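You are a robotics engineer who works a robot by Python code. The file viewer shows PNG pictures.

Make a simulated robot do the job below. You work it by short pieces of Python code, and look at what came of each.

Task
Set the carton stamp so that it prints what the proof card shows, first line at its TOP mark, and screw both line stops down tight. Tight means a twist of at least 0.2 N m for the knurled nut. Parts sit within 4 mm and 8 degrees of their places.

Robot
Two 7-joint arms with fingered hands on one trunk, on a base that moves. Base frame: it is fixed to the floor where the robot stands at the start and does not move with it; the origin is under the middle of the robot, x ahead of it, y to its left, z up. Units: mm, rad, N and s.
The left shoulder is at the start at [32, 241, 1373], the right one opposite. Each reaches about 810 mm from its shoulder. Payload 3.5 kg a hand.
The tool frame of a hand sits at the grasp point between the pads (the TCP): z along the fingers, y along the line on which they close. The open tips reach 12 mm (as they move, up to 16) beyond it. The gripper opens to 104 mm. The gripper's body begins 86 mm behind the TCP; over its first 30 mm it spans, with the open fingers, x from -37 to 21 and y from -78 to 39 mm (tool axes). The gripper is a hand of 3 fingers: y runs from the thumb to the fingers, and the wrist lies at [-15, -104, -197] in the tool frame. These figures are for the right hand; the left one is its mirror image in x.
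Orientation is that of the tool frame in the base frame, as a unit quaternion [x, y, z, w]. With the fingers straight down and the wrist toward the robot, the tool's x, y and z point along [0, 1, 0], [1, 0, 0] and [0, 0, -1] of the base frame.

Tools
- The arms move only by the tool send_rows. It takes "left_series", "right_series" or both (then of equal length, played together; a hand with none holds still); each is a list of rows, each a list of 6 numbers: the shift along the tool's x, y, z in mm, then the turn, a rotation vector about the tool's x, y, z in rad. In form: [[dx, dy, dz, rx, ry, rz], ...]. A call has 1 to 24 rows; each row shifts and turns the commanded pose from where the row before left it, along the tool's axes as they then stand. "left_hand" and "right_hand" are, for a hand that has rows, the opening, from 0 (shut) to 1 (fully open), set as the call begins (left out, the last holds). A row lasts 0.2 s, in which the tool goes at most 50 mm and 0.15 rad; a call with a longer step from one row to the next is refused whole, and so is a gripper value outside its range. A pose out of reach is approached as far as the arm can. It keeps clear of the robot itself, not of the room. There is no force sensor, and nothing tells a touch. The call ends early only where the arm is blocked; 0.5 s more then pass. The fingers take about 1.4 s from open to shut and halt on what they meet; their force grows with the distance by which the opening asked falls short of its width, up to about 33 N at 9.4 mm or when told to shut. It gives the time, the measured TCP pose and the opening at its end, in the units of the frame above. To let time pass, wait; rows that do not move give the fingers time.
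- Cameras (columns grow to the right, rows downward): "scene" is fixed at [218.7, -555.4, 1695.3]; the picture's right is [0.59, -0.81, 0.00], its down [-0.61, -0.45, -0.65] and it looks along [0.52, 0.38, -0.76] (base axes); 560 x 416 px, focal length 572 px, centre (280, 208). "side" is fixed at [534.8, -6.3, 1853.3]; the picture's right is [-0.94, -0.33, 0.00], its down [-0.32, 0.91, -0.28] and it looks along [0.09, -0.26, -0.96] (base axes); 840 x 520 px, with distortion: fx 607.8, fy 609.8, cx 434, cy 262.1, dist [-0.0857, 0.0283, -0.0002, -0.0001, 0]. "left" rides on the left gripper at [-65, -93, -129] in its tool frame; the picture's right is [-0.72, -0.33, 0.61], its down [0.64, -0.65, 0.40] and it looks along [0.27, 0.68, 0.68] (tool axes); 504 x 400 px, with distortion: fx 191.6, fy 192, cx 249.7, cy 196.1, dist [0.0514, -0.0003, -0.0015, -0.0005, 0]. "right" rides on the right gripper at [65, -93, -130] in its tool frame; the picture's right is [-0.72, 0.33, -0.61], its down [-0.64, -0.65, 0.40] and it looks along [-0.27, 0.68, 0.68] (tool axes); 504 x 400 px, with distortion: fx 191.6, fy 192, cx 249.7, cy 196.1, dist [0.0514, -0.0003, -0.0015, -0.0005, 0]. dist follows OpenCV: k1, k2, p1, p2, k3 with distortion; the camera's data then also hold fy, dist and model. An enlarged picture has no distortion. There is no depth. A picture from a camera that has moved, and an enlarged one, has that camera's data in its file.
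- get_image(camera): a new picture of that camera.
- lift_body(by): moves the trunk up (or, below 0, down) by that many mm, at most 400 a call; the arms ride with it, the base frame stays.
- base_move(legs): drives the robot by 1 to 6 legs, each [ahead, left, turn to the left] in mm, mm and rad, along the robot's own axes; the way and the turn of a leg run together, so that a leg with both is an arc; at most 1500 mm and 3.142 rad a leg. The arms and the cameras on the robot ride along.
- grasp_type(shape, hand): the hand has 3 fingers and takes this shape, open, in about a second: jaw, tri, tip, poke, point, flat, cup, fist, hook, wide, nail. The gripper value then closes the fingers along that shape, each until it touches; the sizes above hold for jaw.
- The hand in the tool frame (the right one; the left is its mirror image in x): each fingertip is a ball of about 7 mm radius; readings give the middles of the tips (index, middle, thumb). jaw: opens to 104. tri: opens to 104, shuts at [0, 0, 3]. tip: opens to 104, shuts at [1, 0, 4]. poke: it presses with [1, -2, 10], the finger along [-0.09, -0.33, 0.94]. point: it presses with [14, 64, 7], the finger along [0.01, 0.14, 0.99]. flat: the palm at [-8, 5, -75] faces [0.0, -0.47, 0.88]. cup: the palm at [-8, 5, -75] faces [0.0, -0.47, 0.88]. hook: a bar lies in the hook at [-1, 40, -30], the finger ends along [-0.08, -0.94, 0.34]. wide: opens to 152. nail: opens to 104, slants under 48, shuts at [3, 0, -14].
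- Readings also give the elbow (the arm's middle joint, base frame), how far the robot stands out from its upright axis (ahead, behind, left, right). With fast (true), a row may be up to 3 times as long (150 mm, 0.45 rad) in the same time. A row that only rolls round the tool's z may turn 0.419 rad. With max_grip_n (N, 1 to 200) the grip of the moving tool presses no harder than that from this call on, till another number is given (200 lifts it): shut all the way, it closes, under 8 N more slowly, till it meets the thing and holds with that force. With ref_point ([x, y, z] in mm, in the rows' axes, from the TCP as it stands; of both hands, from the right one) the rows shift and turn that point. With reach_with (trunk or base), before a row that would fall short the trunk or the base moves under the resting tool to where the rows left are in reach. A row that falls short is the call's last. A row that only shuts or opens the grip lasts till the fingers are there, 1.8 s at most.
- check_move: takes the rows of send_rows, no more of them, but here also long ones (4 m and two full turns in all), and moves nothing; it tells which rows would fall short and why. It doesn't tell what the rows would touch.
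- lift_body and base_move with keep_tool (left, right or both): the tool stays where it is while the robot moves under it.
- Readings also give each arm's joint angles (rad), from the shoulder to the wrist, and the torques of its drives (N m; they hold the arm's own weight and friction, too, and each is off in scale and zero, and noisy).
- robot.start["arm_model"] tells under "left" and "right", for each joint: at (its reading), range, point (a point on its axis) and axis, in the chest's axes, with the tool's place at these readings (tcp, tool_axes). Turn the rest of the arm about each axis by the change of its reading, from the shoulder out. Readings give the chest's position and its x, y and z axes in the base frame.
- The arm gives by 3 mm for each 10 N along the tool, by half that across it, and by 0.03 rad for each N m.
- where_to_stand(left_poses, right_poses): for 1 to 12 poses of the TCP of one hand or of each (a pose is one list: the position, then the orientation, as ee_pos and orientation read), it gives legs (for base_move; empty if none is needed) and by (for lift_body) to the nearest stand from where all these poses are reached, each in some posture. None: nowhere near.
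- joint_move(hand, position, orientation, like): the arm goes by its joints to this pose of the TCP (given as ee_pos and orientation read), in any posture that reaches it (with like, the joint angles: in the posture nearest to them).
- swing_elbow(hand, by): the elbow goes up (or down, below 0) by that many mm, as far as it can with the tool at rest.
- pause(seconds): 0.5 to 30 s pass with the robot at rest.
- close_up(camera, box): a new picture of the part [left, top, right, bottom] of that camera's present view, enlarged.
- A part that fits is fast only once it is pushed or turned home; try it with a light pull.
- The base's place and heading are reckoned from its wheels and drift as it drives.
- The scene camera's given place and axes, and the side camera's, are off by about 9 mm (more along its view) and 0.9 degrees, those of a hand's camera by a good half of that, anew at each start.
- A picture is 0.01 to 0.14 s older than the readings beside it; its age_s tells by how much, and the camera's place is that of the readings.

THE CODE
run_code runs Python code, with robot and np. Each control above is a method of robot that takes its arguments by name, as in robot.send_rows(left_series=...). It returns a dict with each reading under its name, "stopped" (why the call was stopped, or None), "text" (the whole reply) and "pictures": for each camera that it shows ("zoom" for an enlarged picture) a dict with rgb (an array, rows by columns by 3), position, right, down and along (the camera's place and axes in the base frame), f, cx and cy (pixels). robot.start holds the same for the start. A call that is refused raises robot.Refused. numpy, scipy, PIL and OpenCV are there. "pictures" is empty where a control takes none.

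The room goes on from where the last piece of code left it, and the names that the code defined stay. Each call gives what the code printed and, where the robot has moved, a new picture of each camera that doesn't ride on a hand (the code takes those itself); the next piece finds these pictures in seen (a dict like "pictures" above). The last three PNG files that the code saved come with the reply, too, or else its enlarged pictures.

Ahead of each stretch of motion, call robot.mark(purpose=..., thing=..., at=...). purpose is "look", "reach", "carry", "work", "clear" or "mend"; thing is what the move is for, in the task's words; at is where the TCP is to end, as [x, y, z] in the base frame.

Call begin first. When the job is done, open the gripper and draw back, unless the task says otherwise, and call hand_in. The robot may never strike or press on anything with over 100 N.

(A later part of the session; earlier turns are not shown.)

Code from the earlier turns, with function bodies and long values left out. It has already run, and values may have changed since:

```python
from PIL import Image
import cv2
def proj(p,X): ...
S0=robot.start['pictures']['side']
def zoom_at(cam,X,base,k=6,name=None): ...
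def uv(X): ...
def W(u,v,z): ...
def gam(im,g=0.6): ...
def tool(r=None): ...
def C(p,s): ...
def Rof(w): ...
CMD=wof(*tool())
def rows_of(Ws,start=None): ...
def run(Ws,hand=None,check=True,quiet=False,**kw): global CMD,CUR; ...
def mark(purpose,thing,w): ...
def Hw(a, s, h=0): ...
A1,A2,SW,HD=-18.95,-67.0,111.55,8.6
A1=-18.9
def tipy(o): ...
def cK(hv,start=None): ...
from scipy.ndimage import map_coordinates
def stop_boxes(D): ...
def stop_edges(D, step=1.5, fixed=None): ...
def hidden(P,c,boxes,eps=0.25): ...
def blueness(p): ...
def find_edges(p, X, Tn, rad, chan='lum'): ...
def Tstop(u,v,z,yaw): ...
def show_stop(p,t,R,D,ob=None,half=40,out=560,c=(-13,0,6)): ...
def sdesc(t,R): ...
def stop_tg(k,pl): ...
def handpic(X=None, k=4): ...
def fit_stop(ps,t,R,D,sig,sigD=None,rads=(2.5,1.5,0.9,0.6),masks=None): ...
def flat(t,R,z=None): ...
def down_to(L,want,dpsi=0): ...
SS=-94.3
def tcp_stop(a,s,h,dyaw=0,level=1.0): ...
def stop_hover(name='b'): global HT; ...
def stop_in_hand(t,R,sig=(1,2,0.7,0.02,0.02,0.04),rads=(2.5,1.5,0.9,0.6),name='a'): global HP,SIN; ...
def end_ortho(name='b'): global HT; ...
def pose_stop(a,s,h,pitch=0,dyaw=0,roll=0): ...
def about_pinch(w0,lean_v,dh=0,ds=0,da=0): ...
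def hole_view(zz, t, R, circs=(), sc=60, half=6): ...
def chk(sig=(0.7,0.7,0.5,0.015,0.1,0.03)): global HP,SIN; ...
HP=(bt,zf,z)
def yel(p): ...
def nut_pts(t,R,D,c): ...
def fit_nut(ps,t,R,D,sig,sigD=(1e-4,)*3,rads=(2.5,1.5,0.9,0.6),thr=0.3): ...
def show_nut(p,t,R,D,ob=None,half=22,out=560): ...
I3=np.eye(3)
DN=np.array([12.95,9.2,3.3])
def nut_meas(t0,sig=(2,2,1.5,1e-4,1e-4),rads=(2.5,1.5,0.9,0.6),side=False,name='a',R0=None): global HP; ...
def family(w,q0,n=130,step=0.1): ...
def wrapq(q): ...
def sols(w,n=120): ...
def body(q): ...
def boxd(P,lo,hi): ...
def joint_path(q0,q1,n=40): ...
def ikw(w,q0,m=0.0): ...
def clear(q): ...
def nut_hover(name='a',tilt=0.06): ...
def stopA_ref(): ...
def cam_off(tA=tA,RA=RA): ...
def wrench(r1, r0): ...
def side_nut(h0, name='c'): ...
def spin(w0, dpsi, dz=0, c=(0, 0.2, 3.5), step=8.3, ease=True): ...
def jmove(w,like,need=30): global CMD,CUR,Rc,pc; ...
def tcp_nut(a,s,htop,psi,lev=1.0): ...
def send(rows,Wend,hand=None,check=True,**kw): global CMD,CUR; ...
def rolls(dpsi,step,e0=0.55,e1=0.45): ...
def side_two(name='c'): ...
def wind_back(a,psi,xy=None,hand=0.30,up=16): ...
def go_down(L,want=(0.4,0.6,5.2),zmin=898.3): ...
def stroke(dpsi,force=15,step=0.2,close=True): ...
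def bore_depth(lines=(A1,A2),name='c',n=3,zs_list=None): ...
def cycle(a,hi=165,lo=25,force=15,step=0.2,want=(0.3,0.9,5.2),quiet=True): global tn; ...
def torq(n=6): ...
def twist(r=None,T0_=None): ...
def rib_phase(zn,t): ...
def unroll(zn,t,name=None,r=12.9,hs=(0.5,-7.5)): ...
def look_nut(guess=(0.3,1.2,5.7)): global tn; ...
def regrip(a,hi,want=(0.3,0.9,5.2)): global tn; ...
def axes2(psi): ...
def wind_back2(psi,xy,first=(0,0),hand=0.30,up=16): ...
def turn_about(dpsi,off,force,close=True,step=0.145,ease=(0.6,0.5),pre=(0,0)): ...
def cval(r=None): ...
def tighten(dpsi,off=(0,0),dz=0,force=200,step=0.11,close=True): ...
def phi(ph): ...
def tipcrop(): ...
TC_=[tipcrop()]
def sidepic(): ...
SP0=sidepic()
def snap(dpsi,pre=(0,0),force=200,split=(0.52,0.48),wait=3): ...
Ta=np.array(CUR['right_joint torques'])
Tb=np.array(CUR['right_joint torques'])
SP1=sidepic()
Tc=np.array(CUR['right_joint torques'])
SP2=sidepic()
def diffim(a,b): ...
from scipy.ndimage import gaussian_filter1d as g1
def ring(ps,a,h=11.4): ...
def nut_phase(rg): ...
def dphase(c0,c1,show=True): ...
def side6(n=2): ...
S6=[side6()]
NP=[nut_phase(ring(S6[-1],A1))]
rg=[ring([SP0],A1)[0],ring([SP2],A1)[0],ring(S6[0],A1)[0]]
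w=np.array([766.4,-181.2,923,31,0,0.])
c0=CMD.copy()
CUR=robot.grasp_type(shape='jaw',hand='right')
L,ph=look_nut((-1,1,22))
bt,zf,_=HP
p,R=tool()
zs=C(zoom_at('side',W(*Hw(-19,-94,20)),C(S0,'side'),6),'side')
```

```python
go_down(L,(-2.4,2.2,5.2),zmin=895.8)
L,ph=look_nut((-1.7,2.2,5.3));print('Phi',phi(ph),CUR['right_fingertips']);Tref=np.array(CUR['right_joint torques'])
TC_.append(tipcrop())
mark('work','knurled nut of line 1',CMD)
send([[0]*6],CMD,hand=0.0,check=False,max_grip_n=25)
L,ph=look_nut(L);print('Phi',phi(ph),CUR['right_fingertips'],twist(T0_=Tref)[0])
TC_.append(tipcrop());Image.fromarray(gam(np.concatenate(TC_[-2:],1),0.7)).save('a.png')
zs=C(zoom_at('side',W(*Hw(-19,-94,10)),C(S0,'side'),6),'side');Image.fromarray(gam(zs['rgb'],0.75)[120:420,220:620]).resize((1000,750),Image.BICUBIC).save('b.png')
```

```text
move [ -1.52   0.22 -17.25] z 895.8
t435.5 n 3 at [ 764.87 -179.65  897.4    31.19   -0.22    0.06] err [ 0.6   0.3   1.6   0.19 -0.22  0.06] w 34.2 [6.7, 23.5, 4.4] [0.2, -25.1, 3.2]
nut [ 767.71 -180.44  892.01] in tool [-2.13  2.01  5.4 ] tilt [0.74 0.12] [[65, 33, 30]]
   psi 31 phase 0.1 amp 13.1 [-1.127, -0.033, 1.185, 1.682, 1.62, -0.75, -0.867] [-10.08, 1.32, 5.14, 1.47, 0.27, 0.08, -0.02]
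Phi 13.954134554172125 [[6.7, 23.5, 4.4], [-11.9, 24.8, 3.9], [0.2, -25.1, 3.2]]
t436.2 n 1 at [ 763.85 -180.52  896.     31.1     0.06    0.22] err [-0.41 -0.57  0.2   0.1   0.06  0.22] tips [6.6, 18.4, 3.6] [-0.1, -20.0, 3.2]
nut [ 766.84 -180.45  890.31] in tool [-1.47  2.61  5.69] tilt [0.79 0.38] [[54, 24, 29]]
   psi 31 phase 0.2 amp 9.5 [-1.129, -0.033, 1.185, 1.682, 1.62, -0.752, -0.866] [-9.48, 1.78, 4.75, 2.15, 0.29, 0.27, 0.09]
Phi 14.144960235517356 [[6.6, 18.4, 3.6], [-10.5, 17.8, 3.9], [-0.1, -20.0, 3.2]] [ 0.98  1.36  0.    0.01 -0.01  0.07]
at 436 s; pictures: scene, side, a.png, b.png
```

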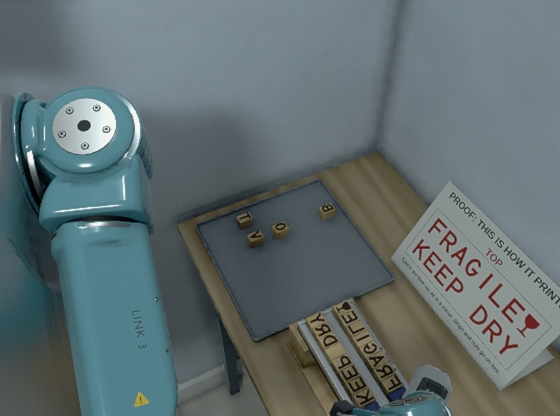

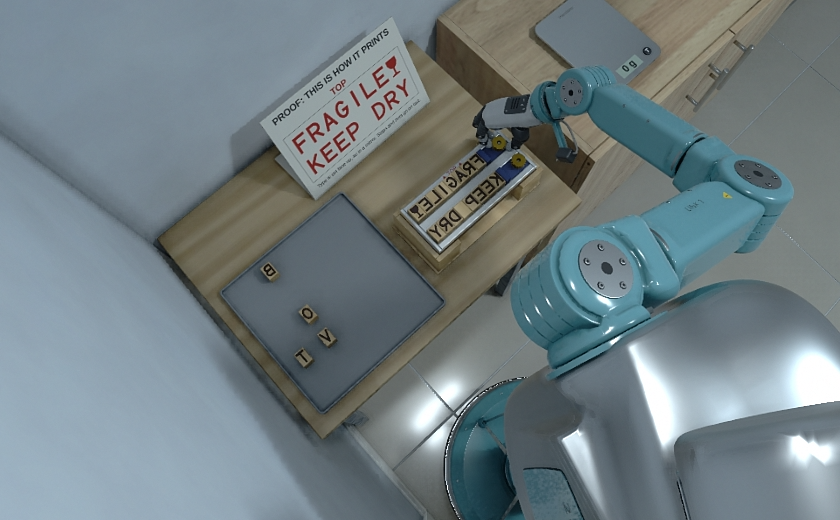

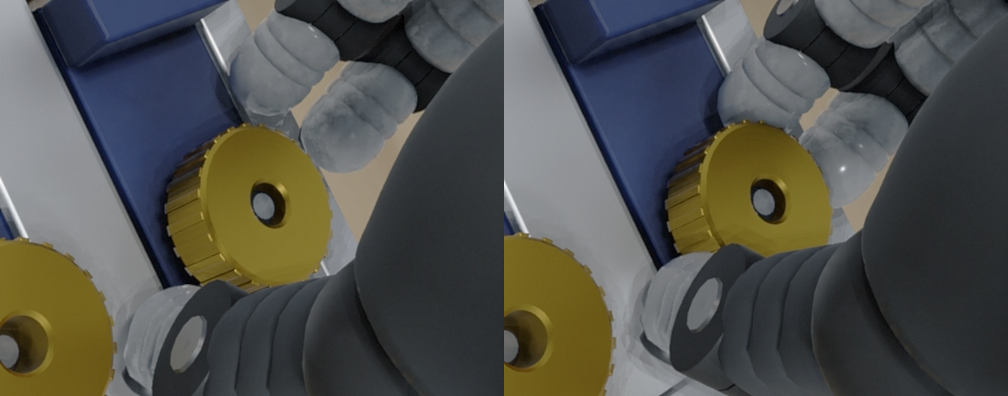

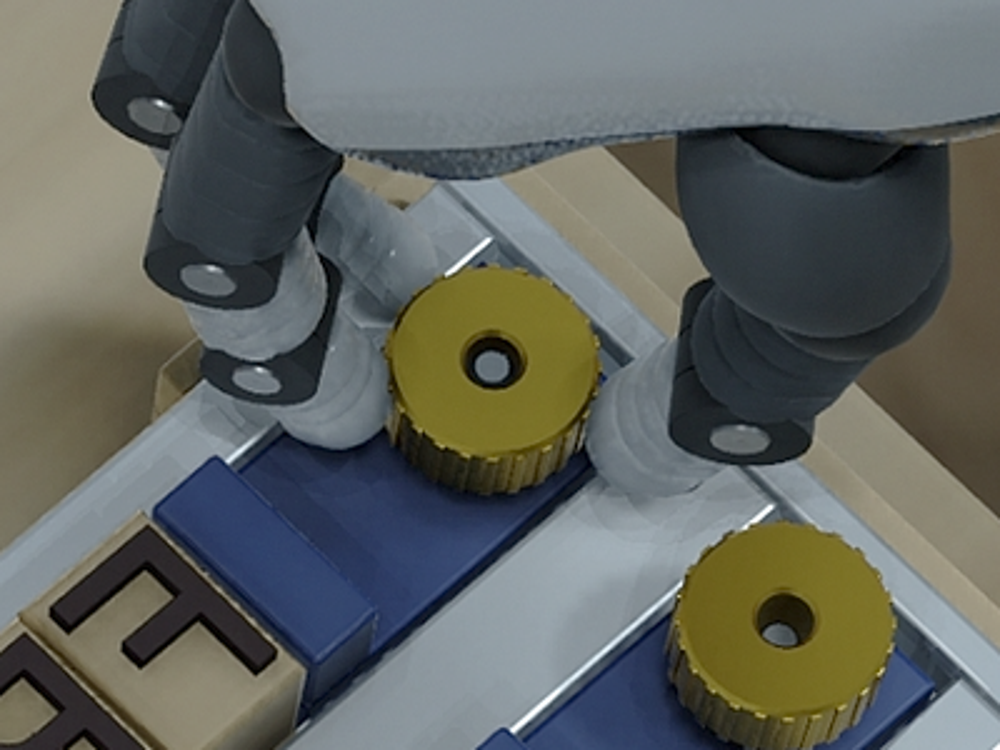

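```python
print(CUR['right_grip_width'])
CUR=robot.pause(seconds=0.8);print(CUR['clock'],CUR['right_grip_width'],CUR['right_fingertips'])
L,ph=look_nut(L);print('Phi',phi(ph),twist(T0_=Tref)[0]);Tcl=np.array(CUR['right_joint torques'])
TC_.append(tipcrop());Image.fromarray(gam(np.concatenate(TC_[-2:],1),0.7)).save('a.png')
```

```text
24.0
437.2 18.1 [[5.5, 16.3, 3.3], [-10.9, 15.4, 2.6], [1.3, -14.4, 3.2]]
nut [ 768.12 -182.01  890.17] in tool [-1.99  3.18  5.62] tilt [1.32 0.05] [[42, 18, 29]]
   psi 31 phase -0.3 amp 10.4 [-1.127, -0.035, 1.183, 1.682, 1.62, -0.752, -0.866] [-9.59, 1.62, 5.38, 2.49, 0.36, 0.46, 0.06]
Phi 13.640688105971105 [ 0.91  1.55 -1.48  0.01 -0.01  0.02]
at 437 s; pictures: scene, side, a.png
```

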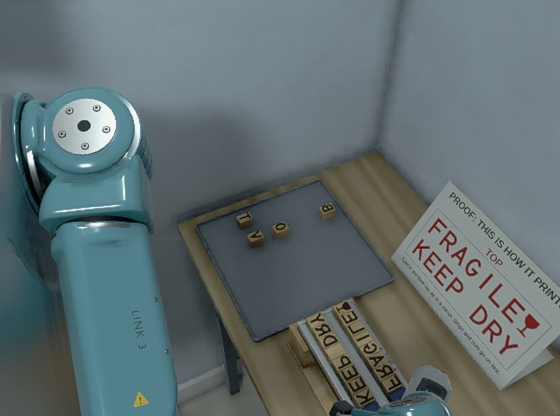

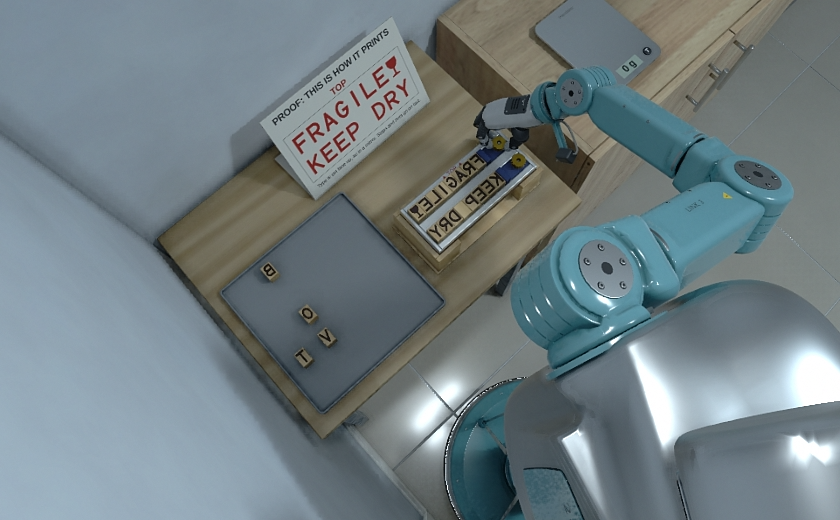

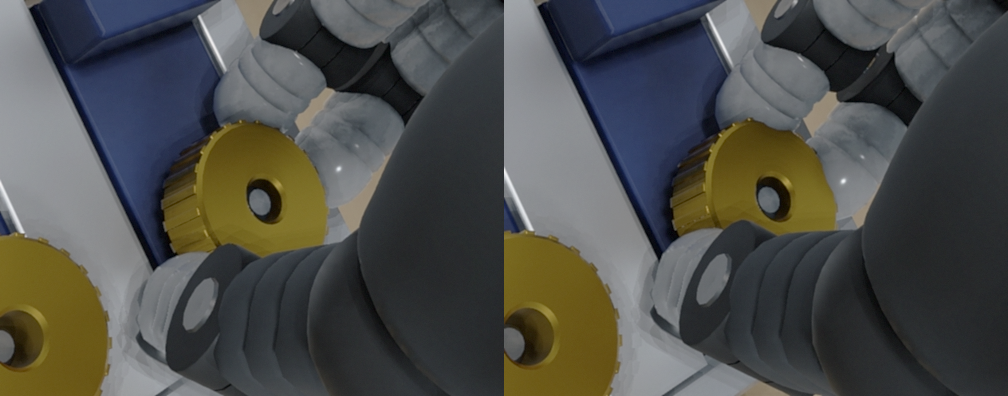

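```python
S6.append(side6())
def roll_about(dpsi,off,step=0.14,ease=(1,1),dz=0,**kw):
    w0=CMD.copy();c=w0[:2]+axes2(w0[3])@np.array(off);Ws=[];ps=w0[3]
    for r in rolls(dpsi,step,*ease):
        ps-=np.degrees(r[5]);w=w0.copy();w[3]=ps;w[:2]=c-axes2(ps)@np.array(off);w[2]+=dz*(ps-w0[3])/dpsi;Ws.append(w)
    send(rows_of(Ws),Ws[-1],**kw)
roll_about(-22.5,(-2.3,1.8))
L,ph=look_nut(L);print('Phi',phi(ph),CUR['right_fingertips'],'c',cval(),twist(T0_=Tcl)[0])
TC_.append(tipcrop());Image.fromarray(gam(np.concatenate(TC_[-2:],1),0.7)).save('a.png')
```

```text
t438.3 n 3 at [ 765.15 -178.25  896.1     8.74    0.41    0.05] err [0.28 0.73 0.3  0.24 0.41 0.05] tips [7.5, 13.5, 2.1] [-5.3, -14.5, 2.4]
nut [ 769.18 -182.09  890.73] in tool [-4.4   3.44  5.34] tilt [ 1.04 -0.19] [[41, 24, 30]]
   psi 8 phase 7.3 amp 5.2 [-1.15, -0.093, 1.112, 1.854, 1.117, -0.6, -0.094] [-10.17, 0.48, 5.79, 1.33, -0.16, 0.64, 0.09]
Phi 13.515434323603806 [[7.5, 13.5, 2.1], [-12.3, 15.5, 2.5], [-5.3, -14.5, 2.4]] c 0.20648 [-2.52  0.57  1.27 -0.   -0.01  0.16]
at 438 s; pictures: scene, side, a.png
```

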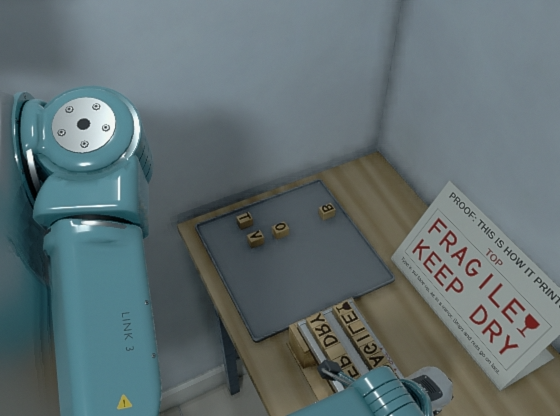

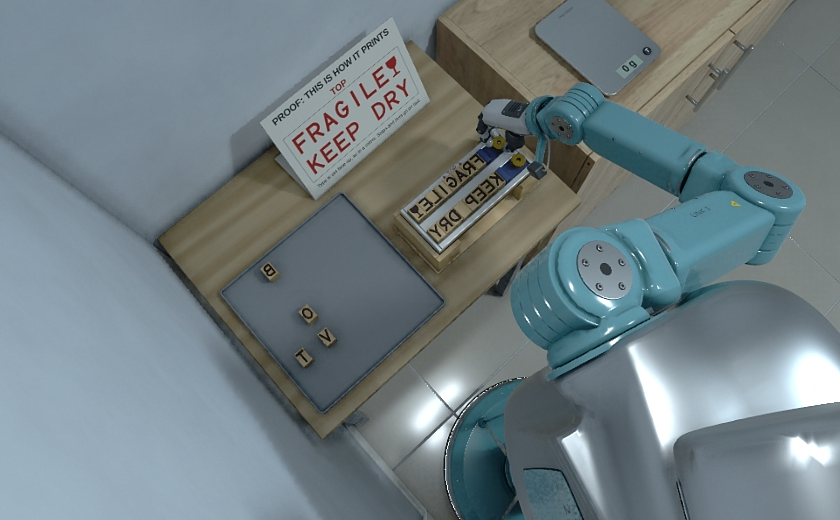

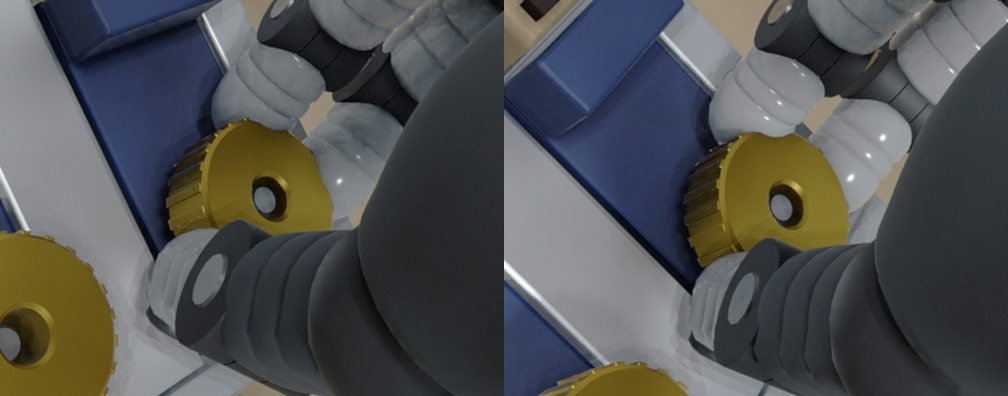

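```python
Td=np.array(CUR['right_joint torques'])
CUR=robot.pause(seconds=1.0);print(CUR['clock'],CUR['right_grip_width'],CUR['right_fingertips'])
L,ph=look_nut(L);print('Phi',phi(ph),'change',twist(T0_=Td)[0],twist(T0_=Tcl)[0])
TC_.append(tipcrop());Image.fromarray(gam(np.concatenate(TC_[-2:],1),0.7)).save('a.png')
a_,b_=[gam(x,0.7).mean(2) for x in TC_[-2:]];Image.fromarray(np.stack([a_,b_,b_],2).astype(np.uint8)).resize((1008,800),Image.BICUBIC).save('b.png')
```

```text
439.3 17.0 [[5.1, 14.5, 2.6], [-12.3, 15.5, 2.5], [-4.5, -15.4, 1.6]]
nut [ 769.08 -182.08  890.77] in tool [-4.52  2.94  5.21] tilt [ 0.63 -0.65] [[39, 22, 30]]
   psi 8 phase -6.8 amp 9.5 [-1.152, -0.093, 1.11, 1.852, 1.122, -0.597, -0.101] [-10.27, 1.2, 5.62, 0.89, -0.1, 0.48, 0.11]
Phi 14.2904799876281 change [-0.56  0.47  1.26  0.    0.01  0.06] [-3.07  1.03  2.54  0.   -0.    0.22]
at 439 s; pictures: scene, side, a.png, b.png
```

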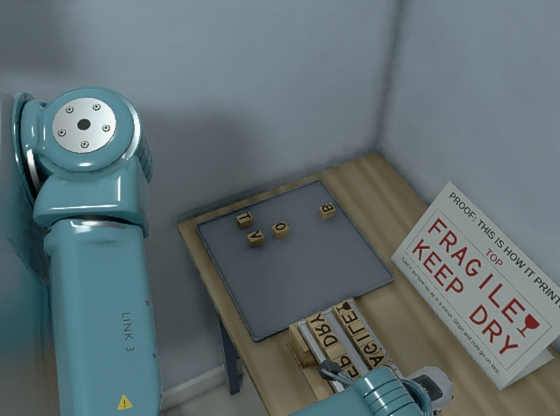

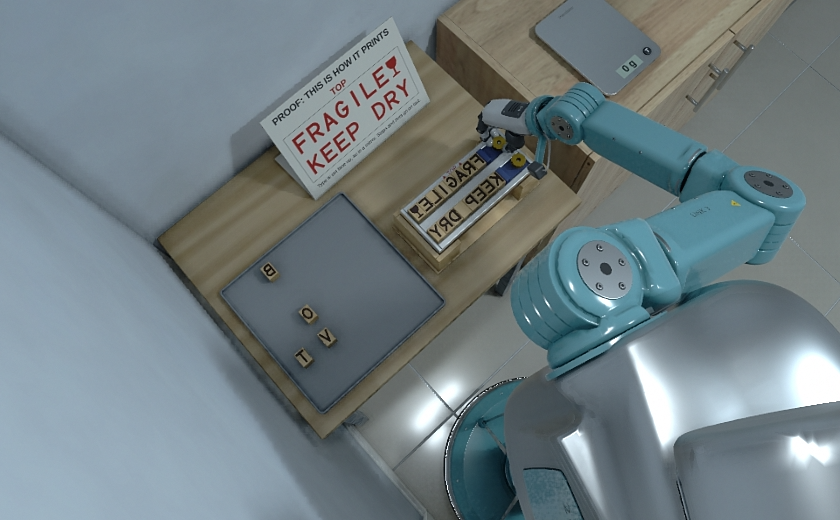

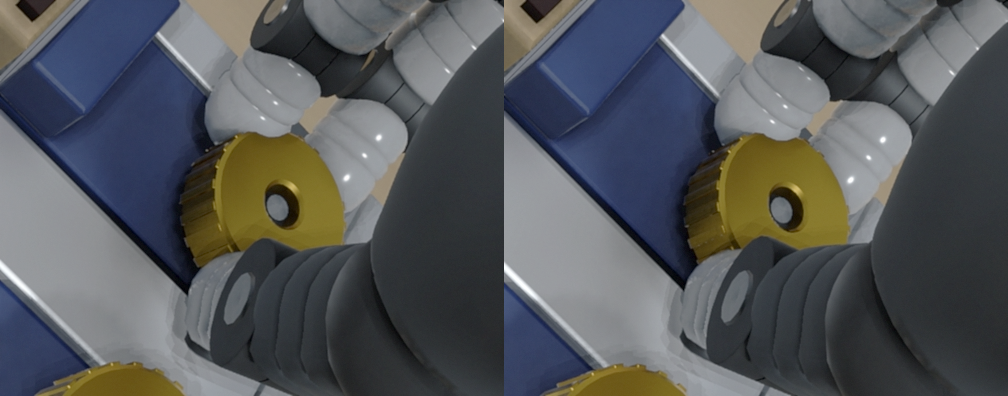

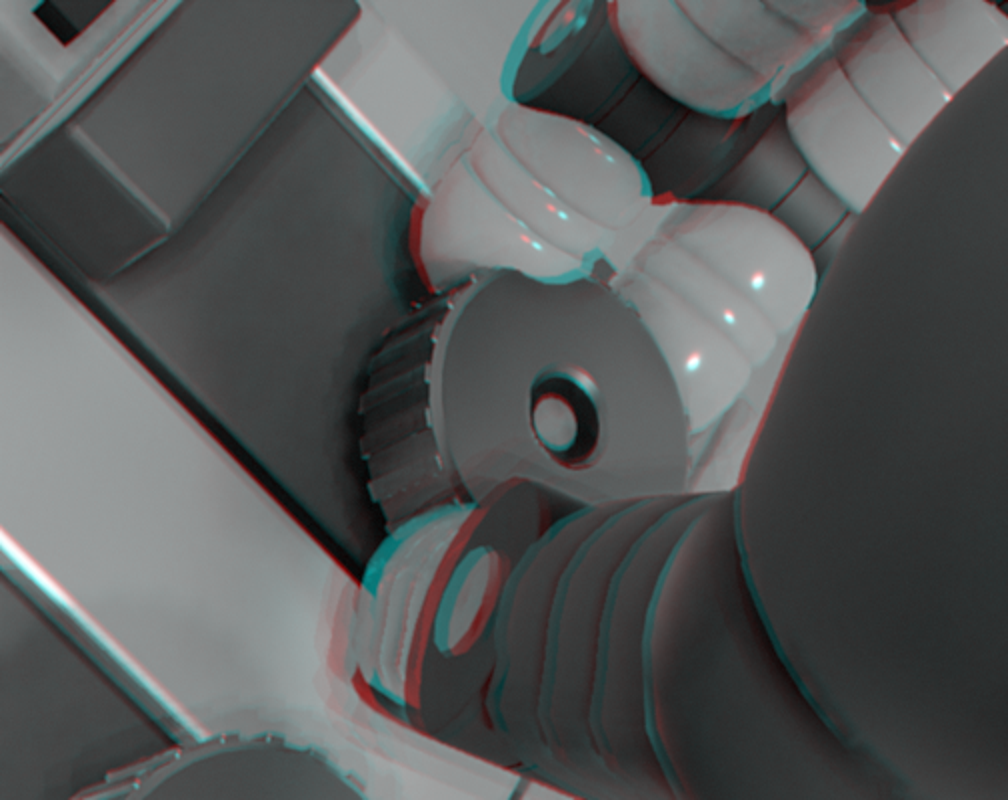

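```python
Te=np.array(CUR['right_joint torques'])
def twist_rows(dpsi,off,shift,n,wait,force=200,fast=True,hand=0.0):
    w0=CMD.copy();c=w0[:2]+axes2(w0[3])@np.array(off);Ws=[]
    for f in np.arange(1,n+1)/n:
        w=w0.copy();w[3]+=dpsi*f;w[:2]=c+axes2(w[3])@(np.array(shift)*f-np.array(off));Ws.append(w)
    rows=[[0]*6]*wait+list(rows_of(Ws));kw=dict(fast=True) if fast else {}
    send(rows,Ws[-1],hand=hand,max_grip_n=force,**kw)
twist_rows(-22.5,(-2.5,1.8),(-4.0,0),2,3)
Tf=np.array(CUR['right_joint torques'])
L,ph=look_nut((-3.5,3,5.3));print('Phi',phi(ph),CUR['right_fingertips'],'change',twist(T0_=Te)[0],twist(T0_=Tcl)[0])
TC_.append(tipcrop());Image.fromarray(gam(np.concatenate(TC_[-2:],1),0.7)).save('a.png')
```

```text
t440.8 n 5 at [ 771.98 -175.35  895.    -13.12   -0.44   -0.38] err [ 7.07  6.87 -0.8   0.88 -0.44 -0.38] tips [5.4, 6.5, 1.4] [9.4, 3.8, -4.1]
nut [ 771.97 -180.59  889.61] in tool [-5.16  1.14  5.35] tilt [0.17 0.07] [[0, 6, 0]]
   psi -14 phase -6.3 amp 2.6 [-1.037, -0.148, 1.152, 1.974, 0.597, -0.768, 0.564] [-14.08, -5.64, 6.53, -1.92, -1.35, -2.24, -0.34]
Phi 6.866911310726489 [[5.4, 6.5, 1.4], [-11.3, 13.0, 3.3], [9.4, 3.8, -4.1]] change [ -8.71 -10.16  -4.98  -0.01  -0.02  -0.05] [-11.23  -7.45  -1.99  -0.01  -0.02   0.12]
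at 441 s; pictures: scene, side, a.png
```

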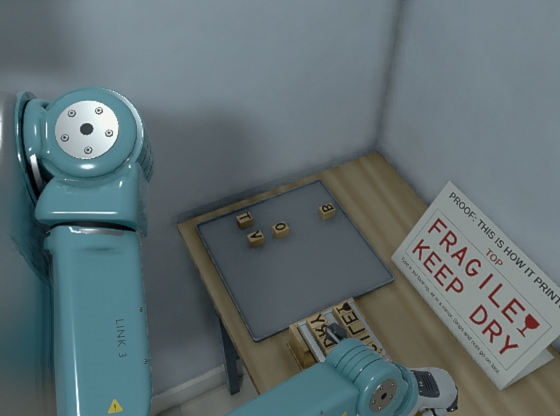

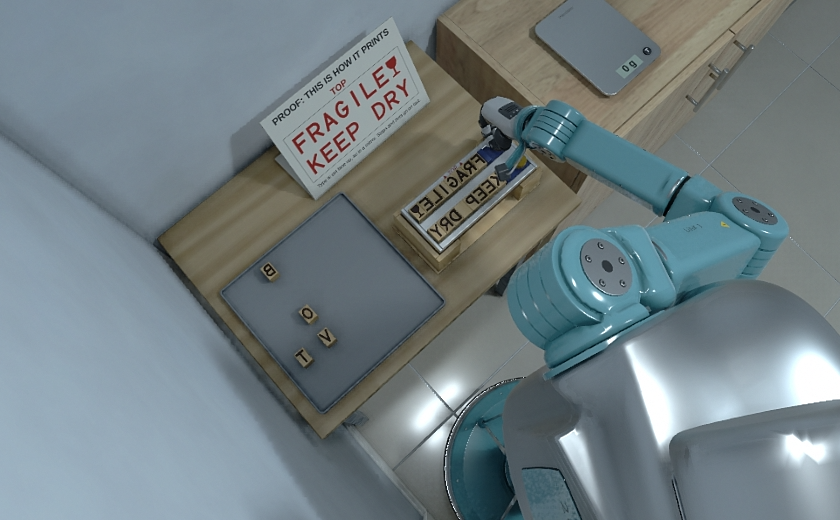

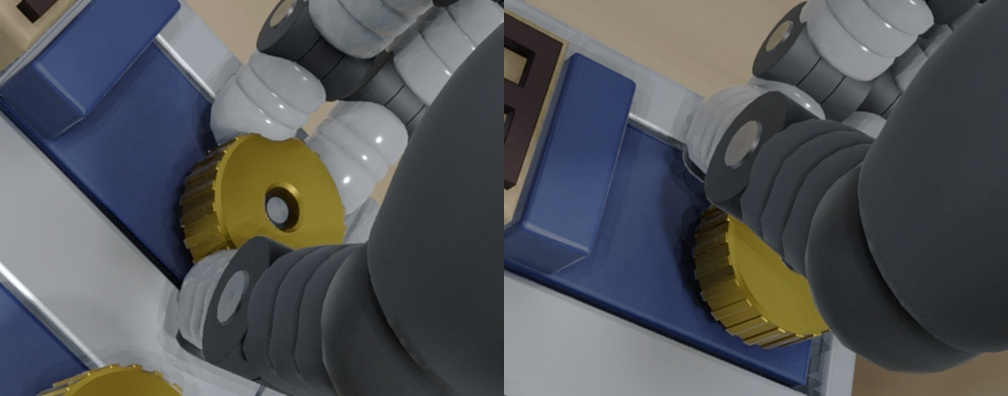

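```python
c0=CMD.copy();w1=c0+[7.5,7,1,0,0,0];w2=w1+[0.5,0.5,8,0,0,0];w3=w1+[-1,-1,17,3,0,0]
mark('mend','knurled nut of line 1',[766,-181,914])
run([w1,w2,w3])
w=np.array([766.4,-181.2,914,25,0,0.]);w[:2]+=axes2(25)@[1.8,-1.5]
c0=CMD.copy();run([c0+(w-c0)*f for f in (0.12,0.33,0.56,0.79,0.94,1.0)],hand=0.33)
print(CUR['right_fingertips'])
L,ph=look_nut((-1.5,2.5,23));print('Phi',phi(ph))
S6.append(side6());print(bore_depth(name=None))
def topview(ps,a,h):
    t_,R_,_,obs,inf=fit_nut([ps[0]],W(*Hw(a-0.4,SS,h)),I3,DN+[0.2,-1,0],(2,2,0.001,1e-4,1e-4))
    g=(np.mgrid[:400,:400]-200)/13.;X=t_+g[1][...,None]*np.array([1.,0,0])-g[0][...,None]*np.array([0,1.,0])
    return np.mean([cv2.remap(np.ascontiguousarray(z_['rgb']).astype(np.float32),*[proj(z_,X).astype(np.float32)[...,k] for k in (0,1)],cv2.INTER_CUBIC) for z_ in ps],0)
def enh(im,k=8):
    g=im[...,:2].mean(2);g=cv2.GaussianBlur(g,(0,0),2.5)-cv2.GaussianBlur(g,(0,0),14);return np.clip(128+k*g,0,255).astype(np.uint8)
tv=[topview(s,A1,11.4) for s in S6]
Image.fromarray(np.concatenate([np.concatenate([gam(np.clip(t,0,255).astype(np.uint8),0.7) for t in tv],1),np.concatenate([enh(t)[...,None].repeat(3,2) for t in tv],1)],0)).save('a.png')
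Image.fromarray(gam(HP[2]['rgb'],0.7)).resize((1008,800),Image.BICUBIC).save('b.png')
```

```text
t441.9 n 3 at [ 769.67 -176.11  912.5   -11.12   -0.21    0.3 ] err [-1.74  0.1  -1.3  -0.12 -0.21  0.3 ] w 1.4 [5.4, 7.8, 3.1] [6.7, 4.3, -2.7]
t443.5 n 6 at [ 765.5  -179.99  913.7    25.27   -0.22    0.07] err [ 1.22  0.21 -0.3   0.27 -0.22  0.07] w 33.4 [6.0, 24.5, 3.8] [-0.2, -25.6, 3.0]
[[6.0, 24.5, 3.8], [-10.4, 24.4, 4.3], [-0.2, -25.6, 3.0]]
nut [ 767.84 -181.43  890.4 ] in tool [-2.23  1.44 23.31] tilt [1.33 0.18] [[61, 27, 30]]
   psi 25 phase -4.8 amp 12.0 [-1.169, -0.063, 1.185, 1.773, 1.527, -0.705, -0.661] [-9.28, 1.59, 5.83, 1.94, 0.45, 0.27, 0.05]
Phi 14.976951177862912
line -18.9 stud edge 1.25 rims -3.42 3.30  -> height index 2.40 [[51, 10, 30]]
line -67.0 stud edge -0.45 rims -3.23 3.52  -> height index -1.15 [[55, 1, 30]]
[ 2.4  -1.15]
at 443 s; pictures: scene, side, a.png, b.png
```

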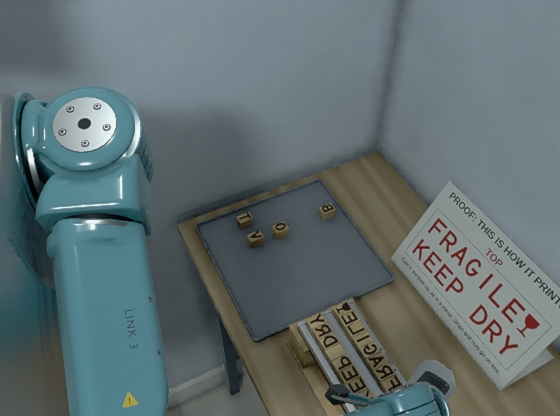

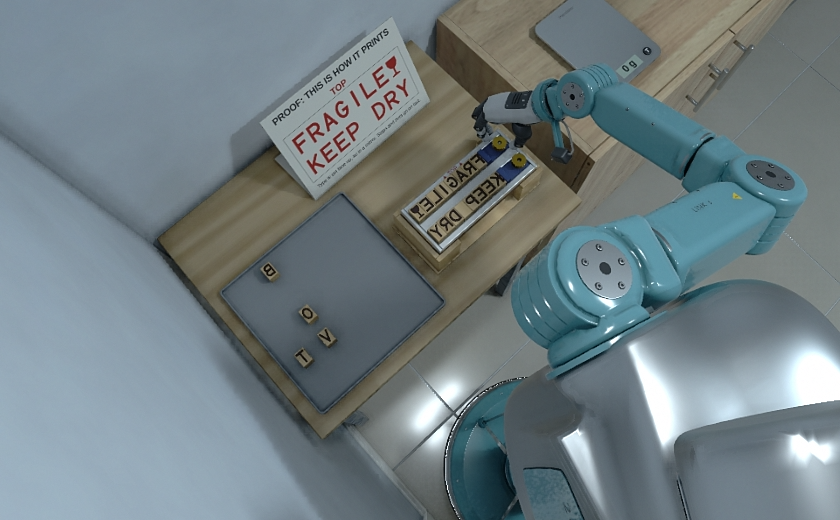

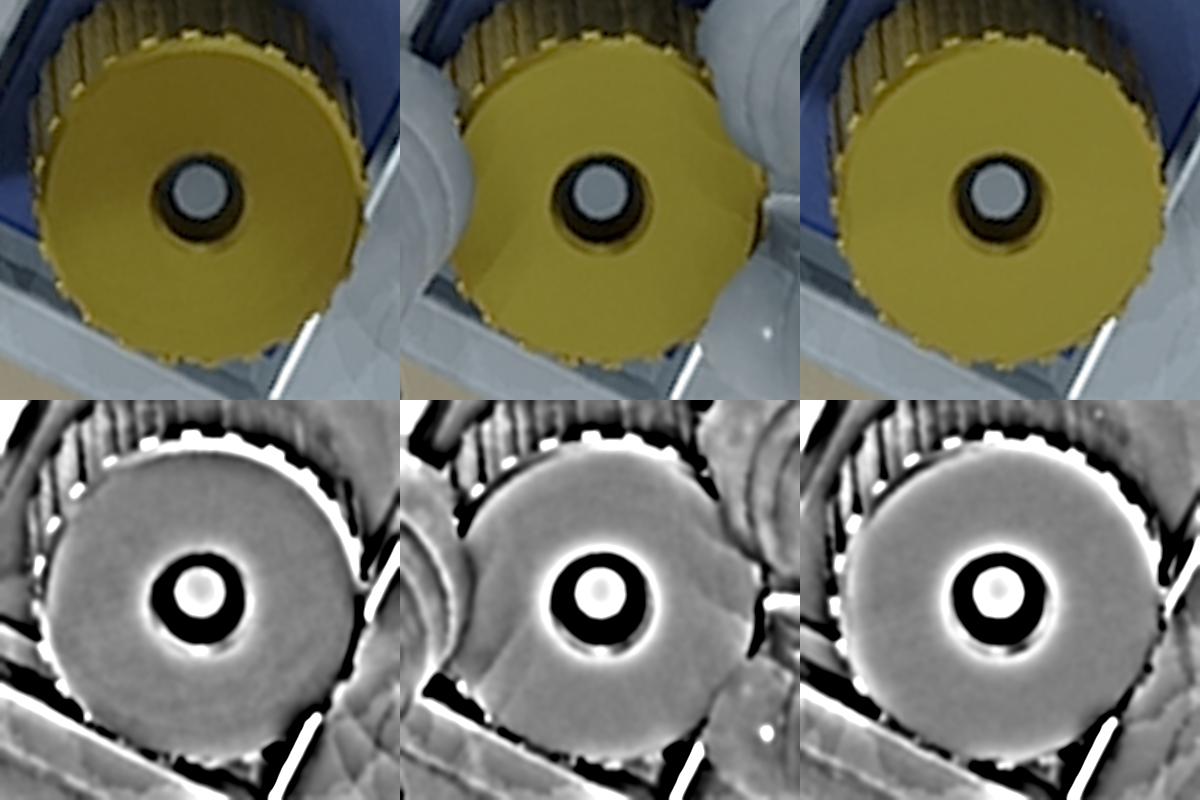

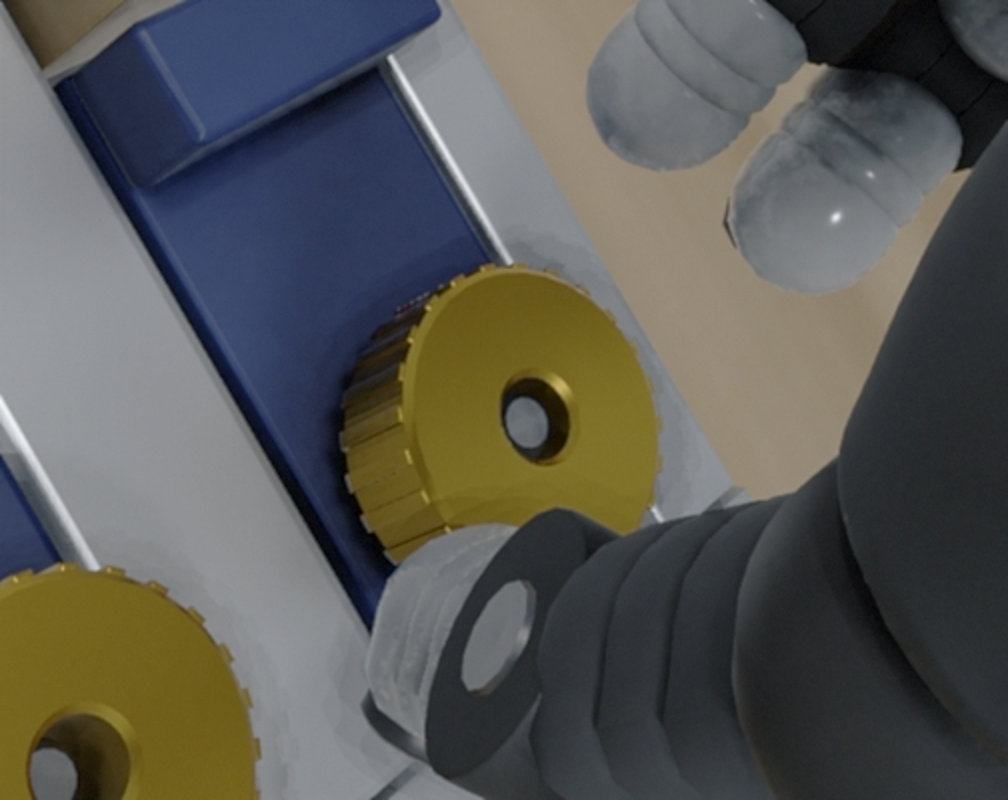

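```python
for k in (4,5):
    w=CMD.copy();w[k]=2.5;print(k,'thumb dz',(Rof(w)@[0,-17,0])[2],'x side dz',(Rof(w)@[17,0,0])[2])
print(L)
```

```text
4 thumb dz 0.6720540373945253 x side dz 0.313383944331053
5 thumb dz 0.313383944331053 x side dz -0.6720540373945253
[-2.23  1.44 23.31]
at 443 s; pictures: none, as the robot has not moved
```

```python
LEAN=2.5
def leaned(w,lean=None):
    w=w.copy();l=LEAN if lean is None else lean;w[4:]=-l*np.array([np.cos(np.radians(w[3])),np.sin(np.radians(w[3]))]);return w
def down_to(L,want,psi,z):
    p,R=tool();nut=CMD[:2]+uv(R@np.array(L))[:2];t=CMD.copy();t[3]=psi;t[2]=z;t[:2]=nut-axes2(psi)@np.array(want);t=leaned(t);print('shift',t-CMD)
    if np.linalg.norm(t[:2]-CMD[:2])>4.5:raise RuntimeError('odd')
    h=CMD[2]-z;m=CMD+(t-CMD)*0.8;m[2]=z+h*0.66
    run([m,t+[0,0,h*0.28,0,0,0],t+[0,0,h*0.06,0,0,0],t],check=False)
mark('reach','knurled nut of line 1',[765,-180,894.6])
Tup=np.array(CUR['right_joint torques'])
down_to(L,(-1.7,2.2),31,894.6)
L,ph=look_nut((-1.3,2.4,4.3));print('Phi',phi(ph),CUR['right_fingertips'],twist(T0_=Tup)[0]);Tref=np.array(CUR['right_joint torques'])
TC_.append(tipcrop());Image.fromarray(gam(np.concatenate(TC_[-2:],1),0.7)).save('a.png')
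zs=C(zoom_at('side',W(*Hw(-19,-94,10)),C(S0,'side'),6),'side');Image.fromarray(gam(zs['rgb'],0.75)[120:420,220:620]).resize((1000,750),Image.BICUBIC).save('b.png')
```

```text
shift [ -0.42  -1.11 -19.4    6.    -2.14  -1.29]
t444.5 n 4 at [ 763.75 -182.04  898.6    30.86   -1.92   -0.89] err [-0.11 -0.73  4.   -0.14  0.23  0.4 ] w 34.7 [6.0, 24.5, 3.8] [-0.2, -25.6, 3.0]
nut [ 766.1  -181.4   892.81] in tool [-0.64  2.13  5.87] tilt [ 0.82 -0.26] [[65, 37, 29]]
   psi 31 phase 1.4 amp 8.4 [-1.166, -0.031, 1.141, 1.67, 1.724, -0.684, -0.941] [-8.48, 1.31, 2.89, 1.43, -0.08, 0.13, 0.0]
Phi 0.5040013593182167 [[6.0, 24.5, 3.8], [-10.4, 24.4, 4.3], [-0.2, -25.6, 3.0]] [ 0.94 -0.24  5.61  0.01 -0.01 -0.04]
at 445 s; pictures: scene, side, a.png, b.png
```

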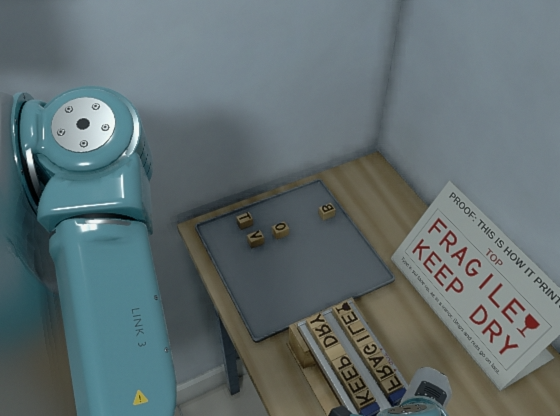

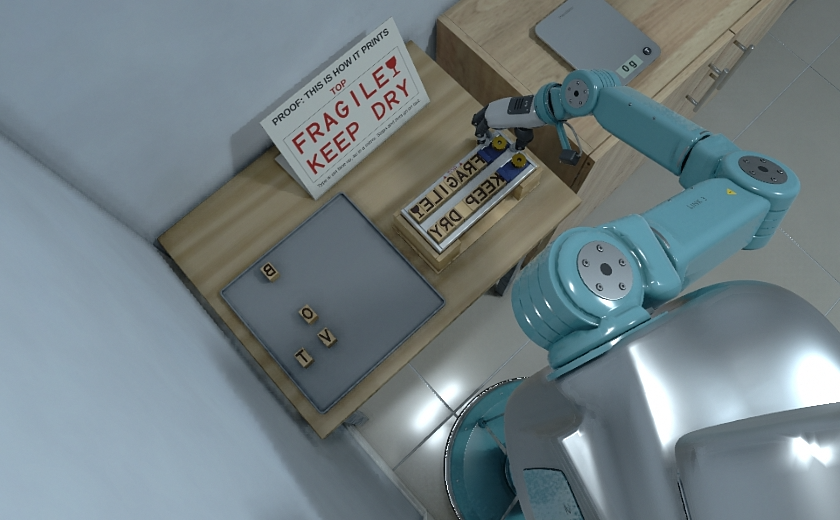

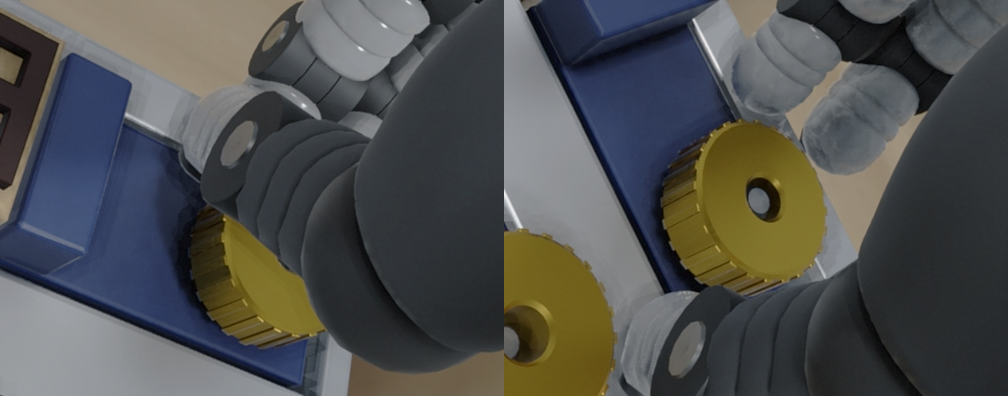

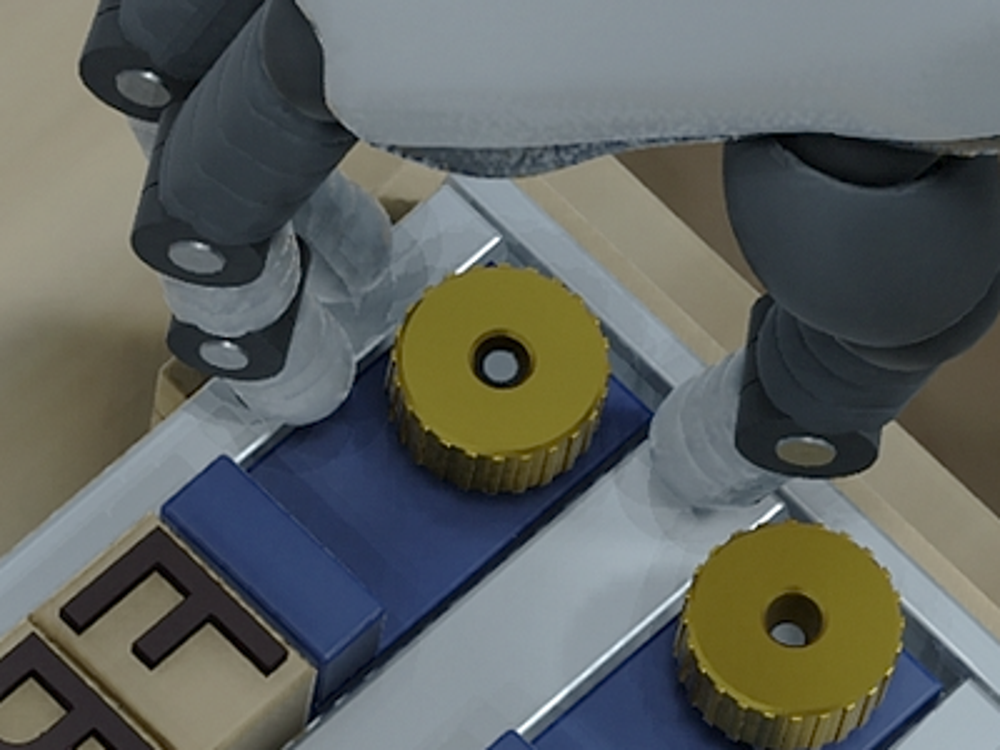

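```python
w=CMD.copy();w[4:]=0;w[2]=895.4;w[:2]+=axes2(31)@[0.5,-0.3]
mark('work','knurled nut of line 1',w)
send(list(rows_of([w]))+[[0]*6]*6,w,hand=0.0,check=False,max_grip_n=22)
L,ph=look_nut((-1.3,2.8,5));print('Phi',phi(ph),CUR['right_fingertips'],CUR['right_grip_width'],twist(T0_=Tup)[0]);Tcl=np.array(CUR['right_joint torques'])
TC_.append(tipcrop());Image.fromarray(gam(np.concatenate(TC_[-2:],1),0.7)).save('a.png')
```

```text
t446.2 n 7 at [ 764.51 -179.83  894.8    31.26    0.08   -0.14] err [ 1.17  1.21 -0.6   0.26  0.08 -0.14] tips [8.5, 13.6, 4.7] [0.4, -15.2, 2.5]
nut [ 767.58 -180.9   889.47] in tool [-2.52  2.06  5.32] tilt [0.98 0.33] [[37, 17, 30]]
   psi 31 phase 1.2 amp 10.3 [-1.166, -0.016, 1.143, 1.676, 1.674, -0.712, -0.885] [-9.83, 0.13, 4.25, 1.12, -0.12, 0.23, 0.0]
Phi 14.92896264741782 [[8.5, 13.6, 4.7], [-10.3, 14.5, 4.0], [0.4, -15.2, 2.5]] 15.2 [ 0.11 -2.27  2.03  0.   -0.01 -0.01]
at 446 s; pictures: scene, side, a.png
```

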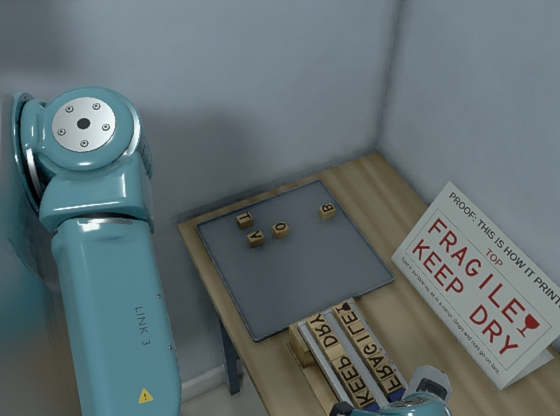

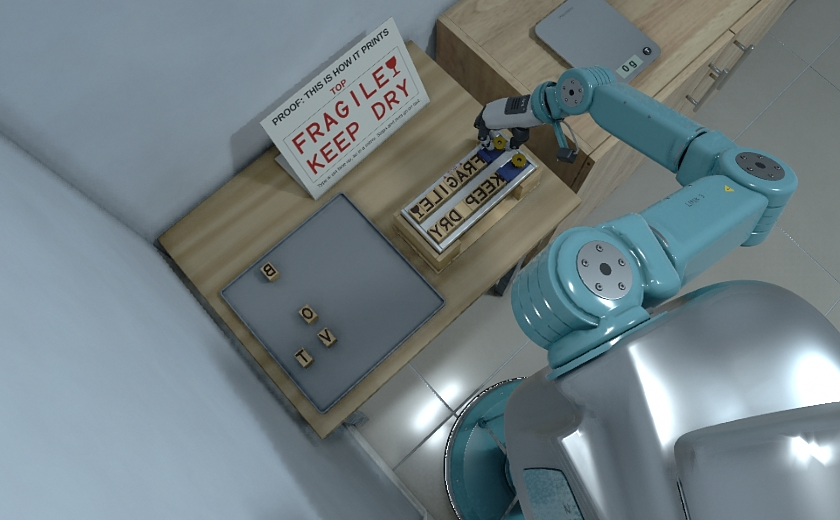

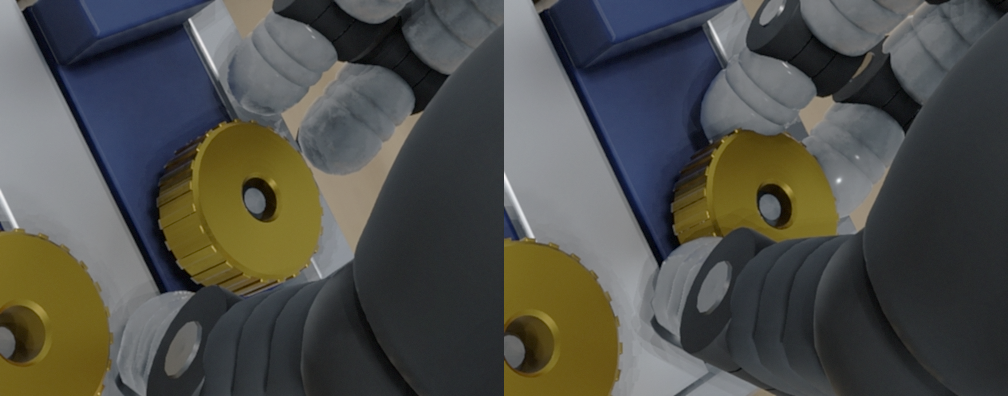

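```python
def lead(dpsi,off,shift,n,dz=0.0):
    w0=CMD.copy();c=w0[:2]+axes2(w0[3])@np.array(off);Ws=[]
    for f in np.arange(1,n+1)/n:
        w=w0.copy();w[3]+=dpsi*f;w[:2]=c+axes2(w[3])@(np.array(shift)*f-np.array(off));w[2]+=dz*f;Ws.append(w)
    send(rows_of(Ws),Ws[-1])
def report(g,T):
    global L
    L,ph=look_nut(g);f=twist(T0_=T)[0];tz=f[5]-(L[0]*f[1]-(L[1]-1.1)*f[0])/1000
    print('Phi %.1f'%phi(ph),CUR['right_fingertips'],'wrench',f,'twist about the nut %.2f'%tz)
    TC_.append(tipcrop());Image.fromarray(gam(np.concatenate(TC_[-2:],1),0.7)).save('a.png');return tz
lead(-18,(-2.0,1.0),(-5.0,0),3,dz=-0.5)
report((-2,2.5,5.2),Tcl)
```

```text
t447.3 n 3 at [ 765.26 -181.7   895.1    13.64    0.17   -0.46] err [ 0.33  3.69  0.2   0.64  0.17 -0.46] tips [7.6, 11.9, 4.2] [-3.3, -15.8, 1.3]
nut [ 768.36 -183.57  889.63] in tool [-2.6   2.57  5.44] tilt [ 1.04 -0.73] [[41, 23, 30]]
   psi 13 phase -0.4 amp 7.6 [-1.168, -0.075, 1.112, 1.801, 1.299, -0.586, -0.311] [-11.57, -1.39, 6.52, -1.41, -1.05, 0.53, -0.09]
Phi 1.0 [[7.6, 11.9, 4.2], [-10.3, 14.5, 4.0], [-3.3, -15.8, 1.3]] wrench [-6.34  0.61  1.21 -0.   -0.    0.19] twist about the nut 0.18
at 447 s; pictures: scene, side, a.png
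```

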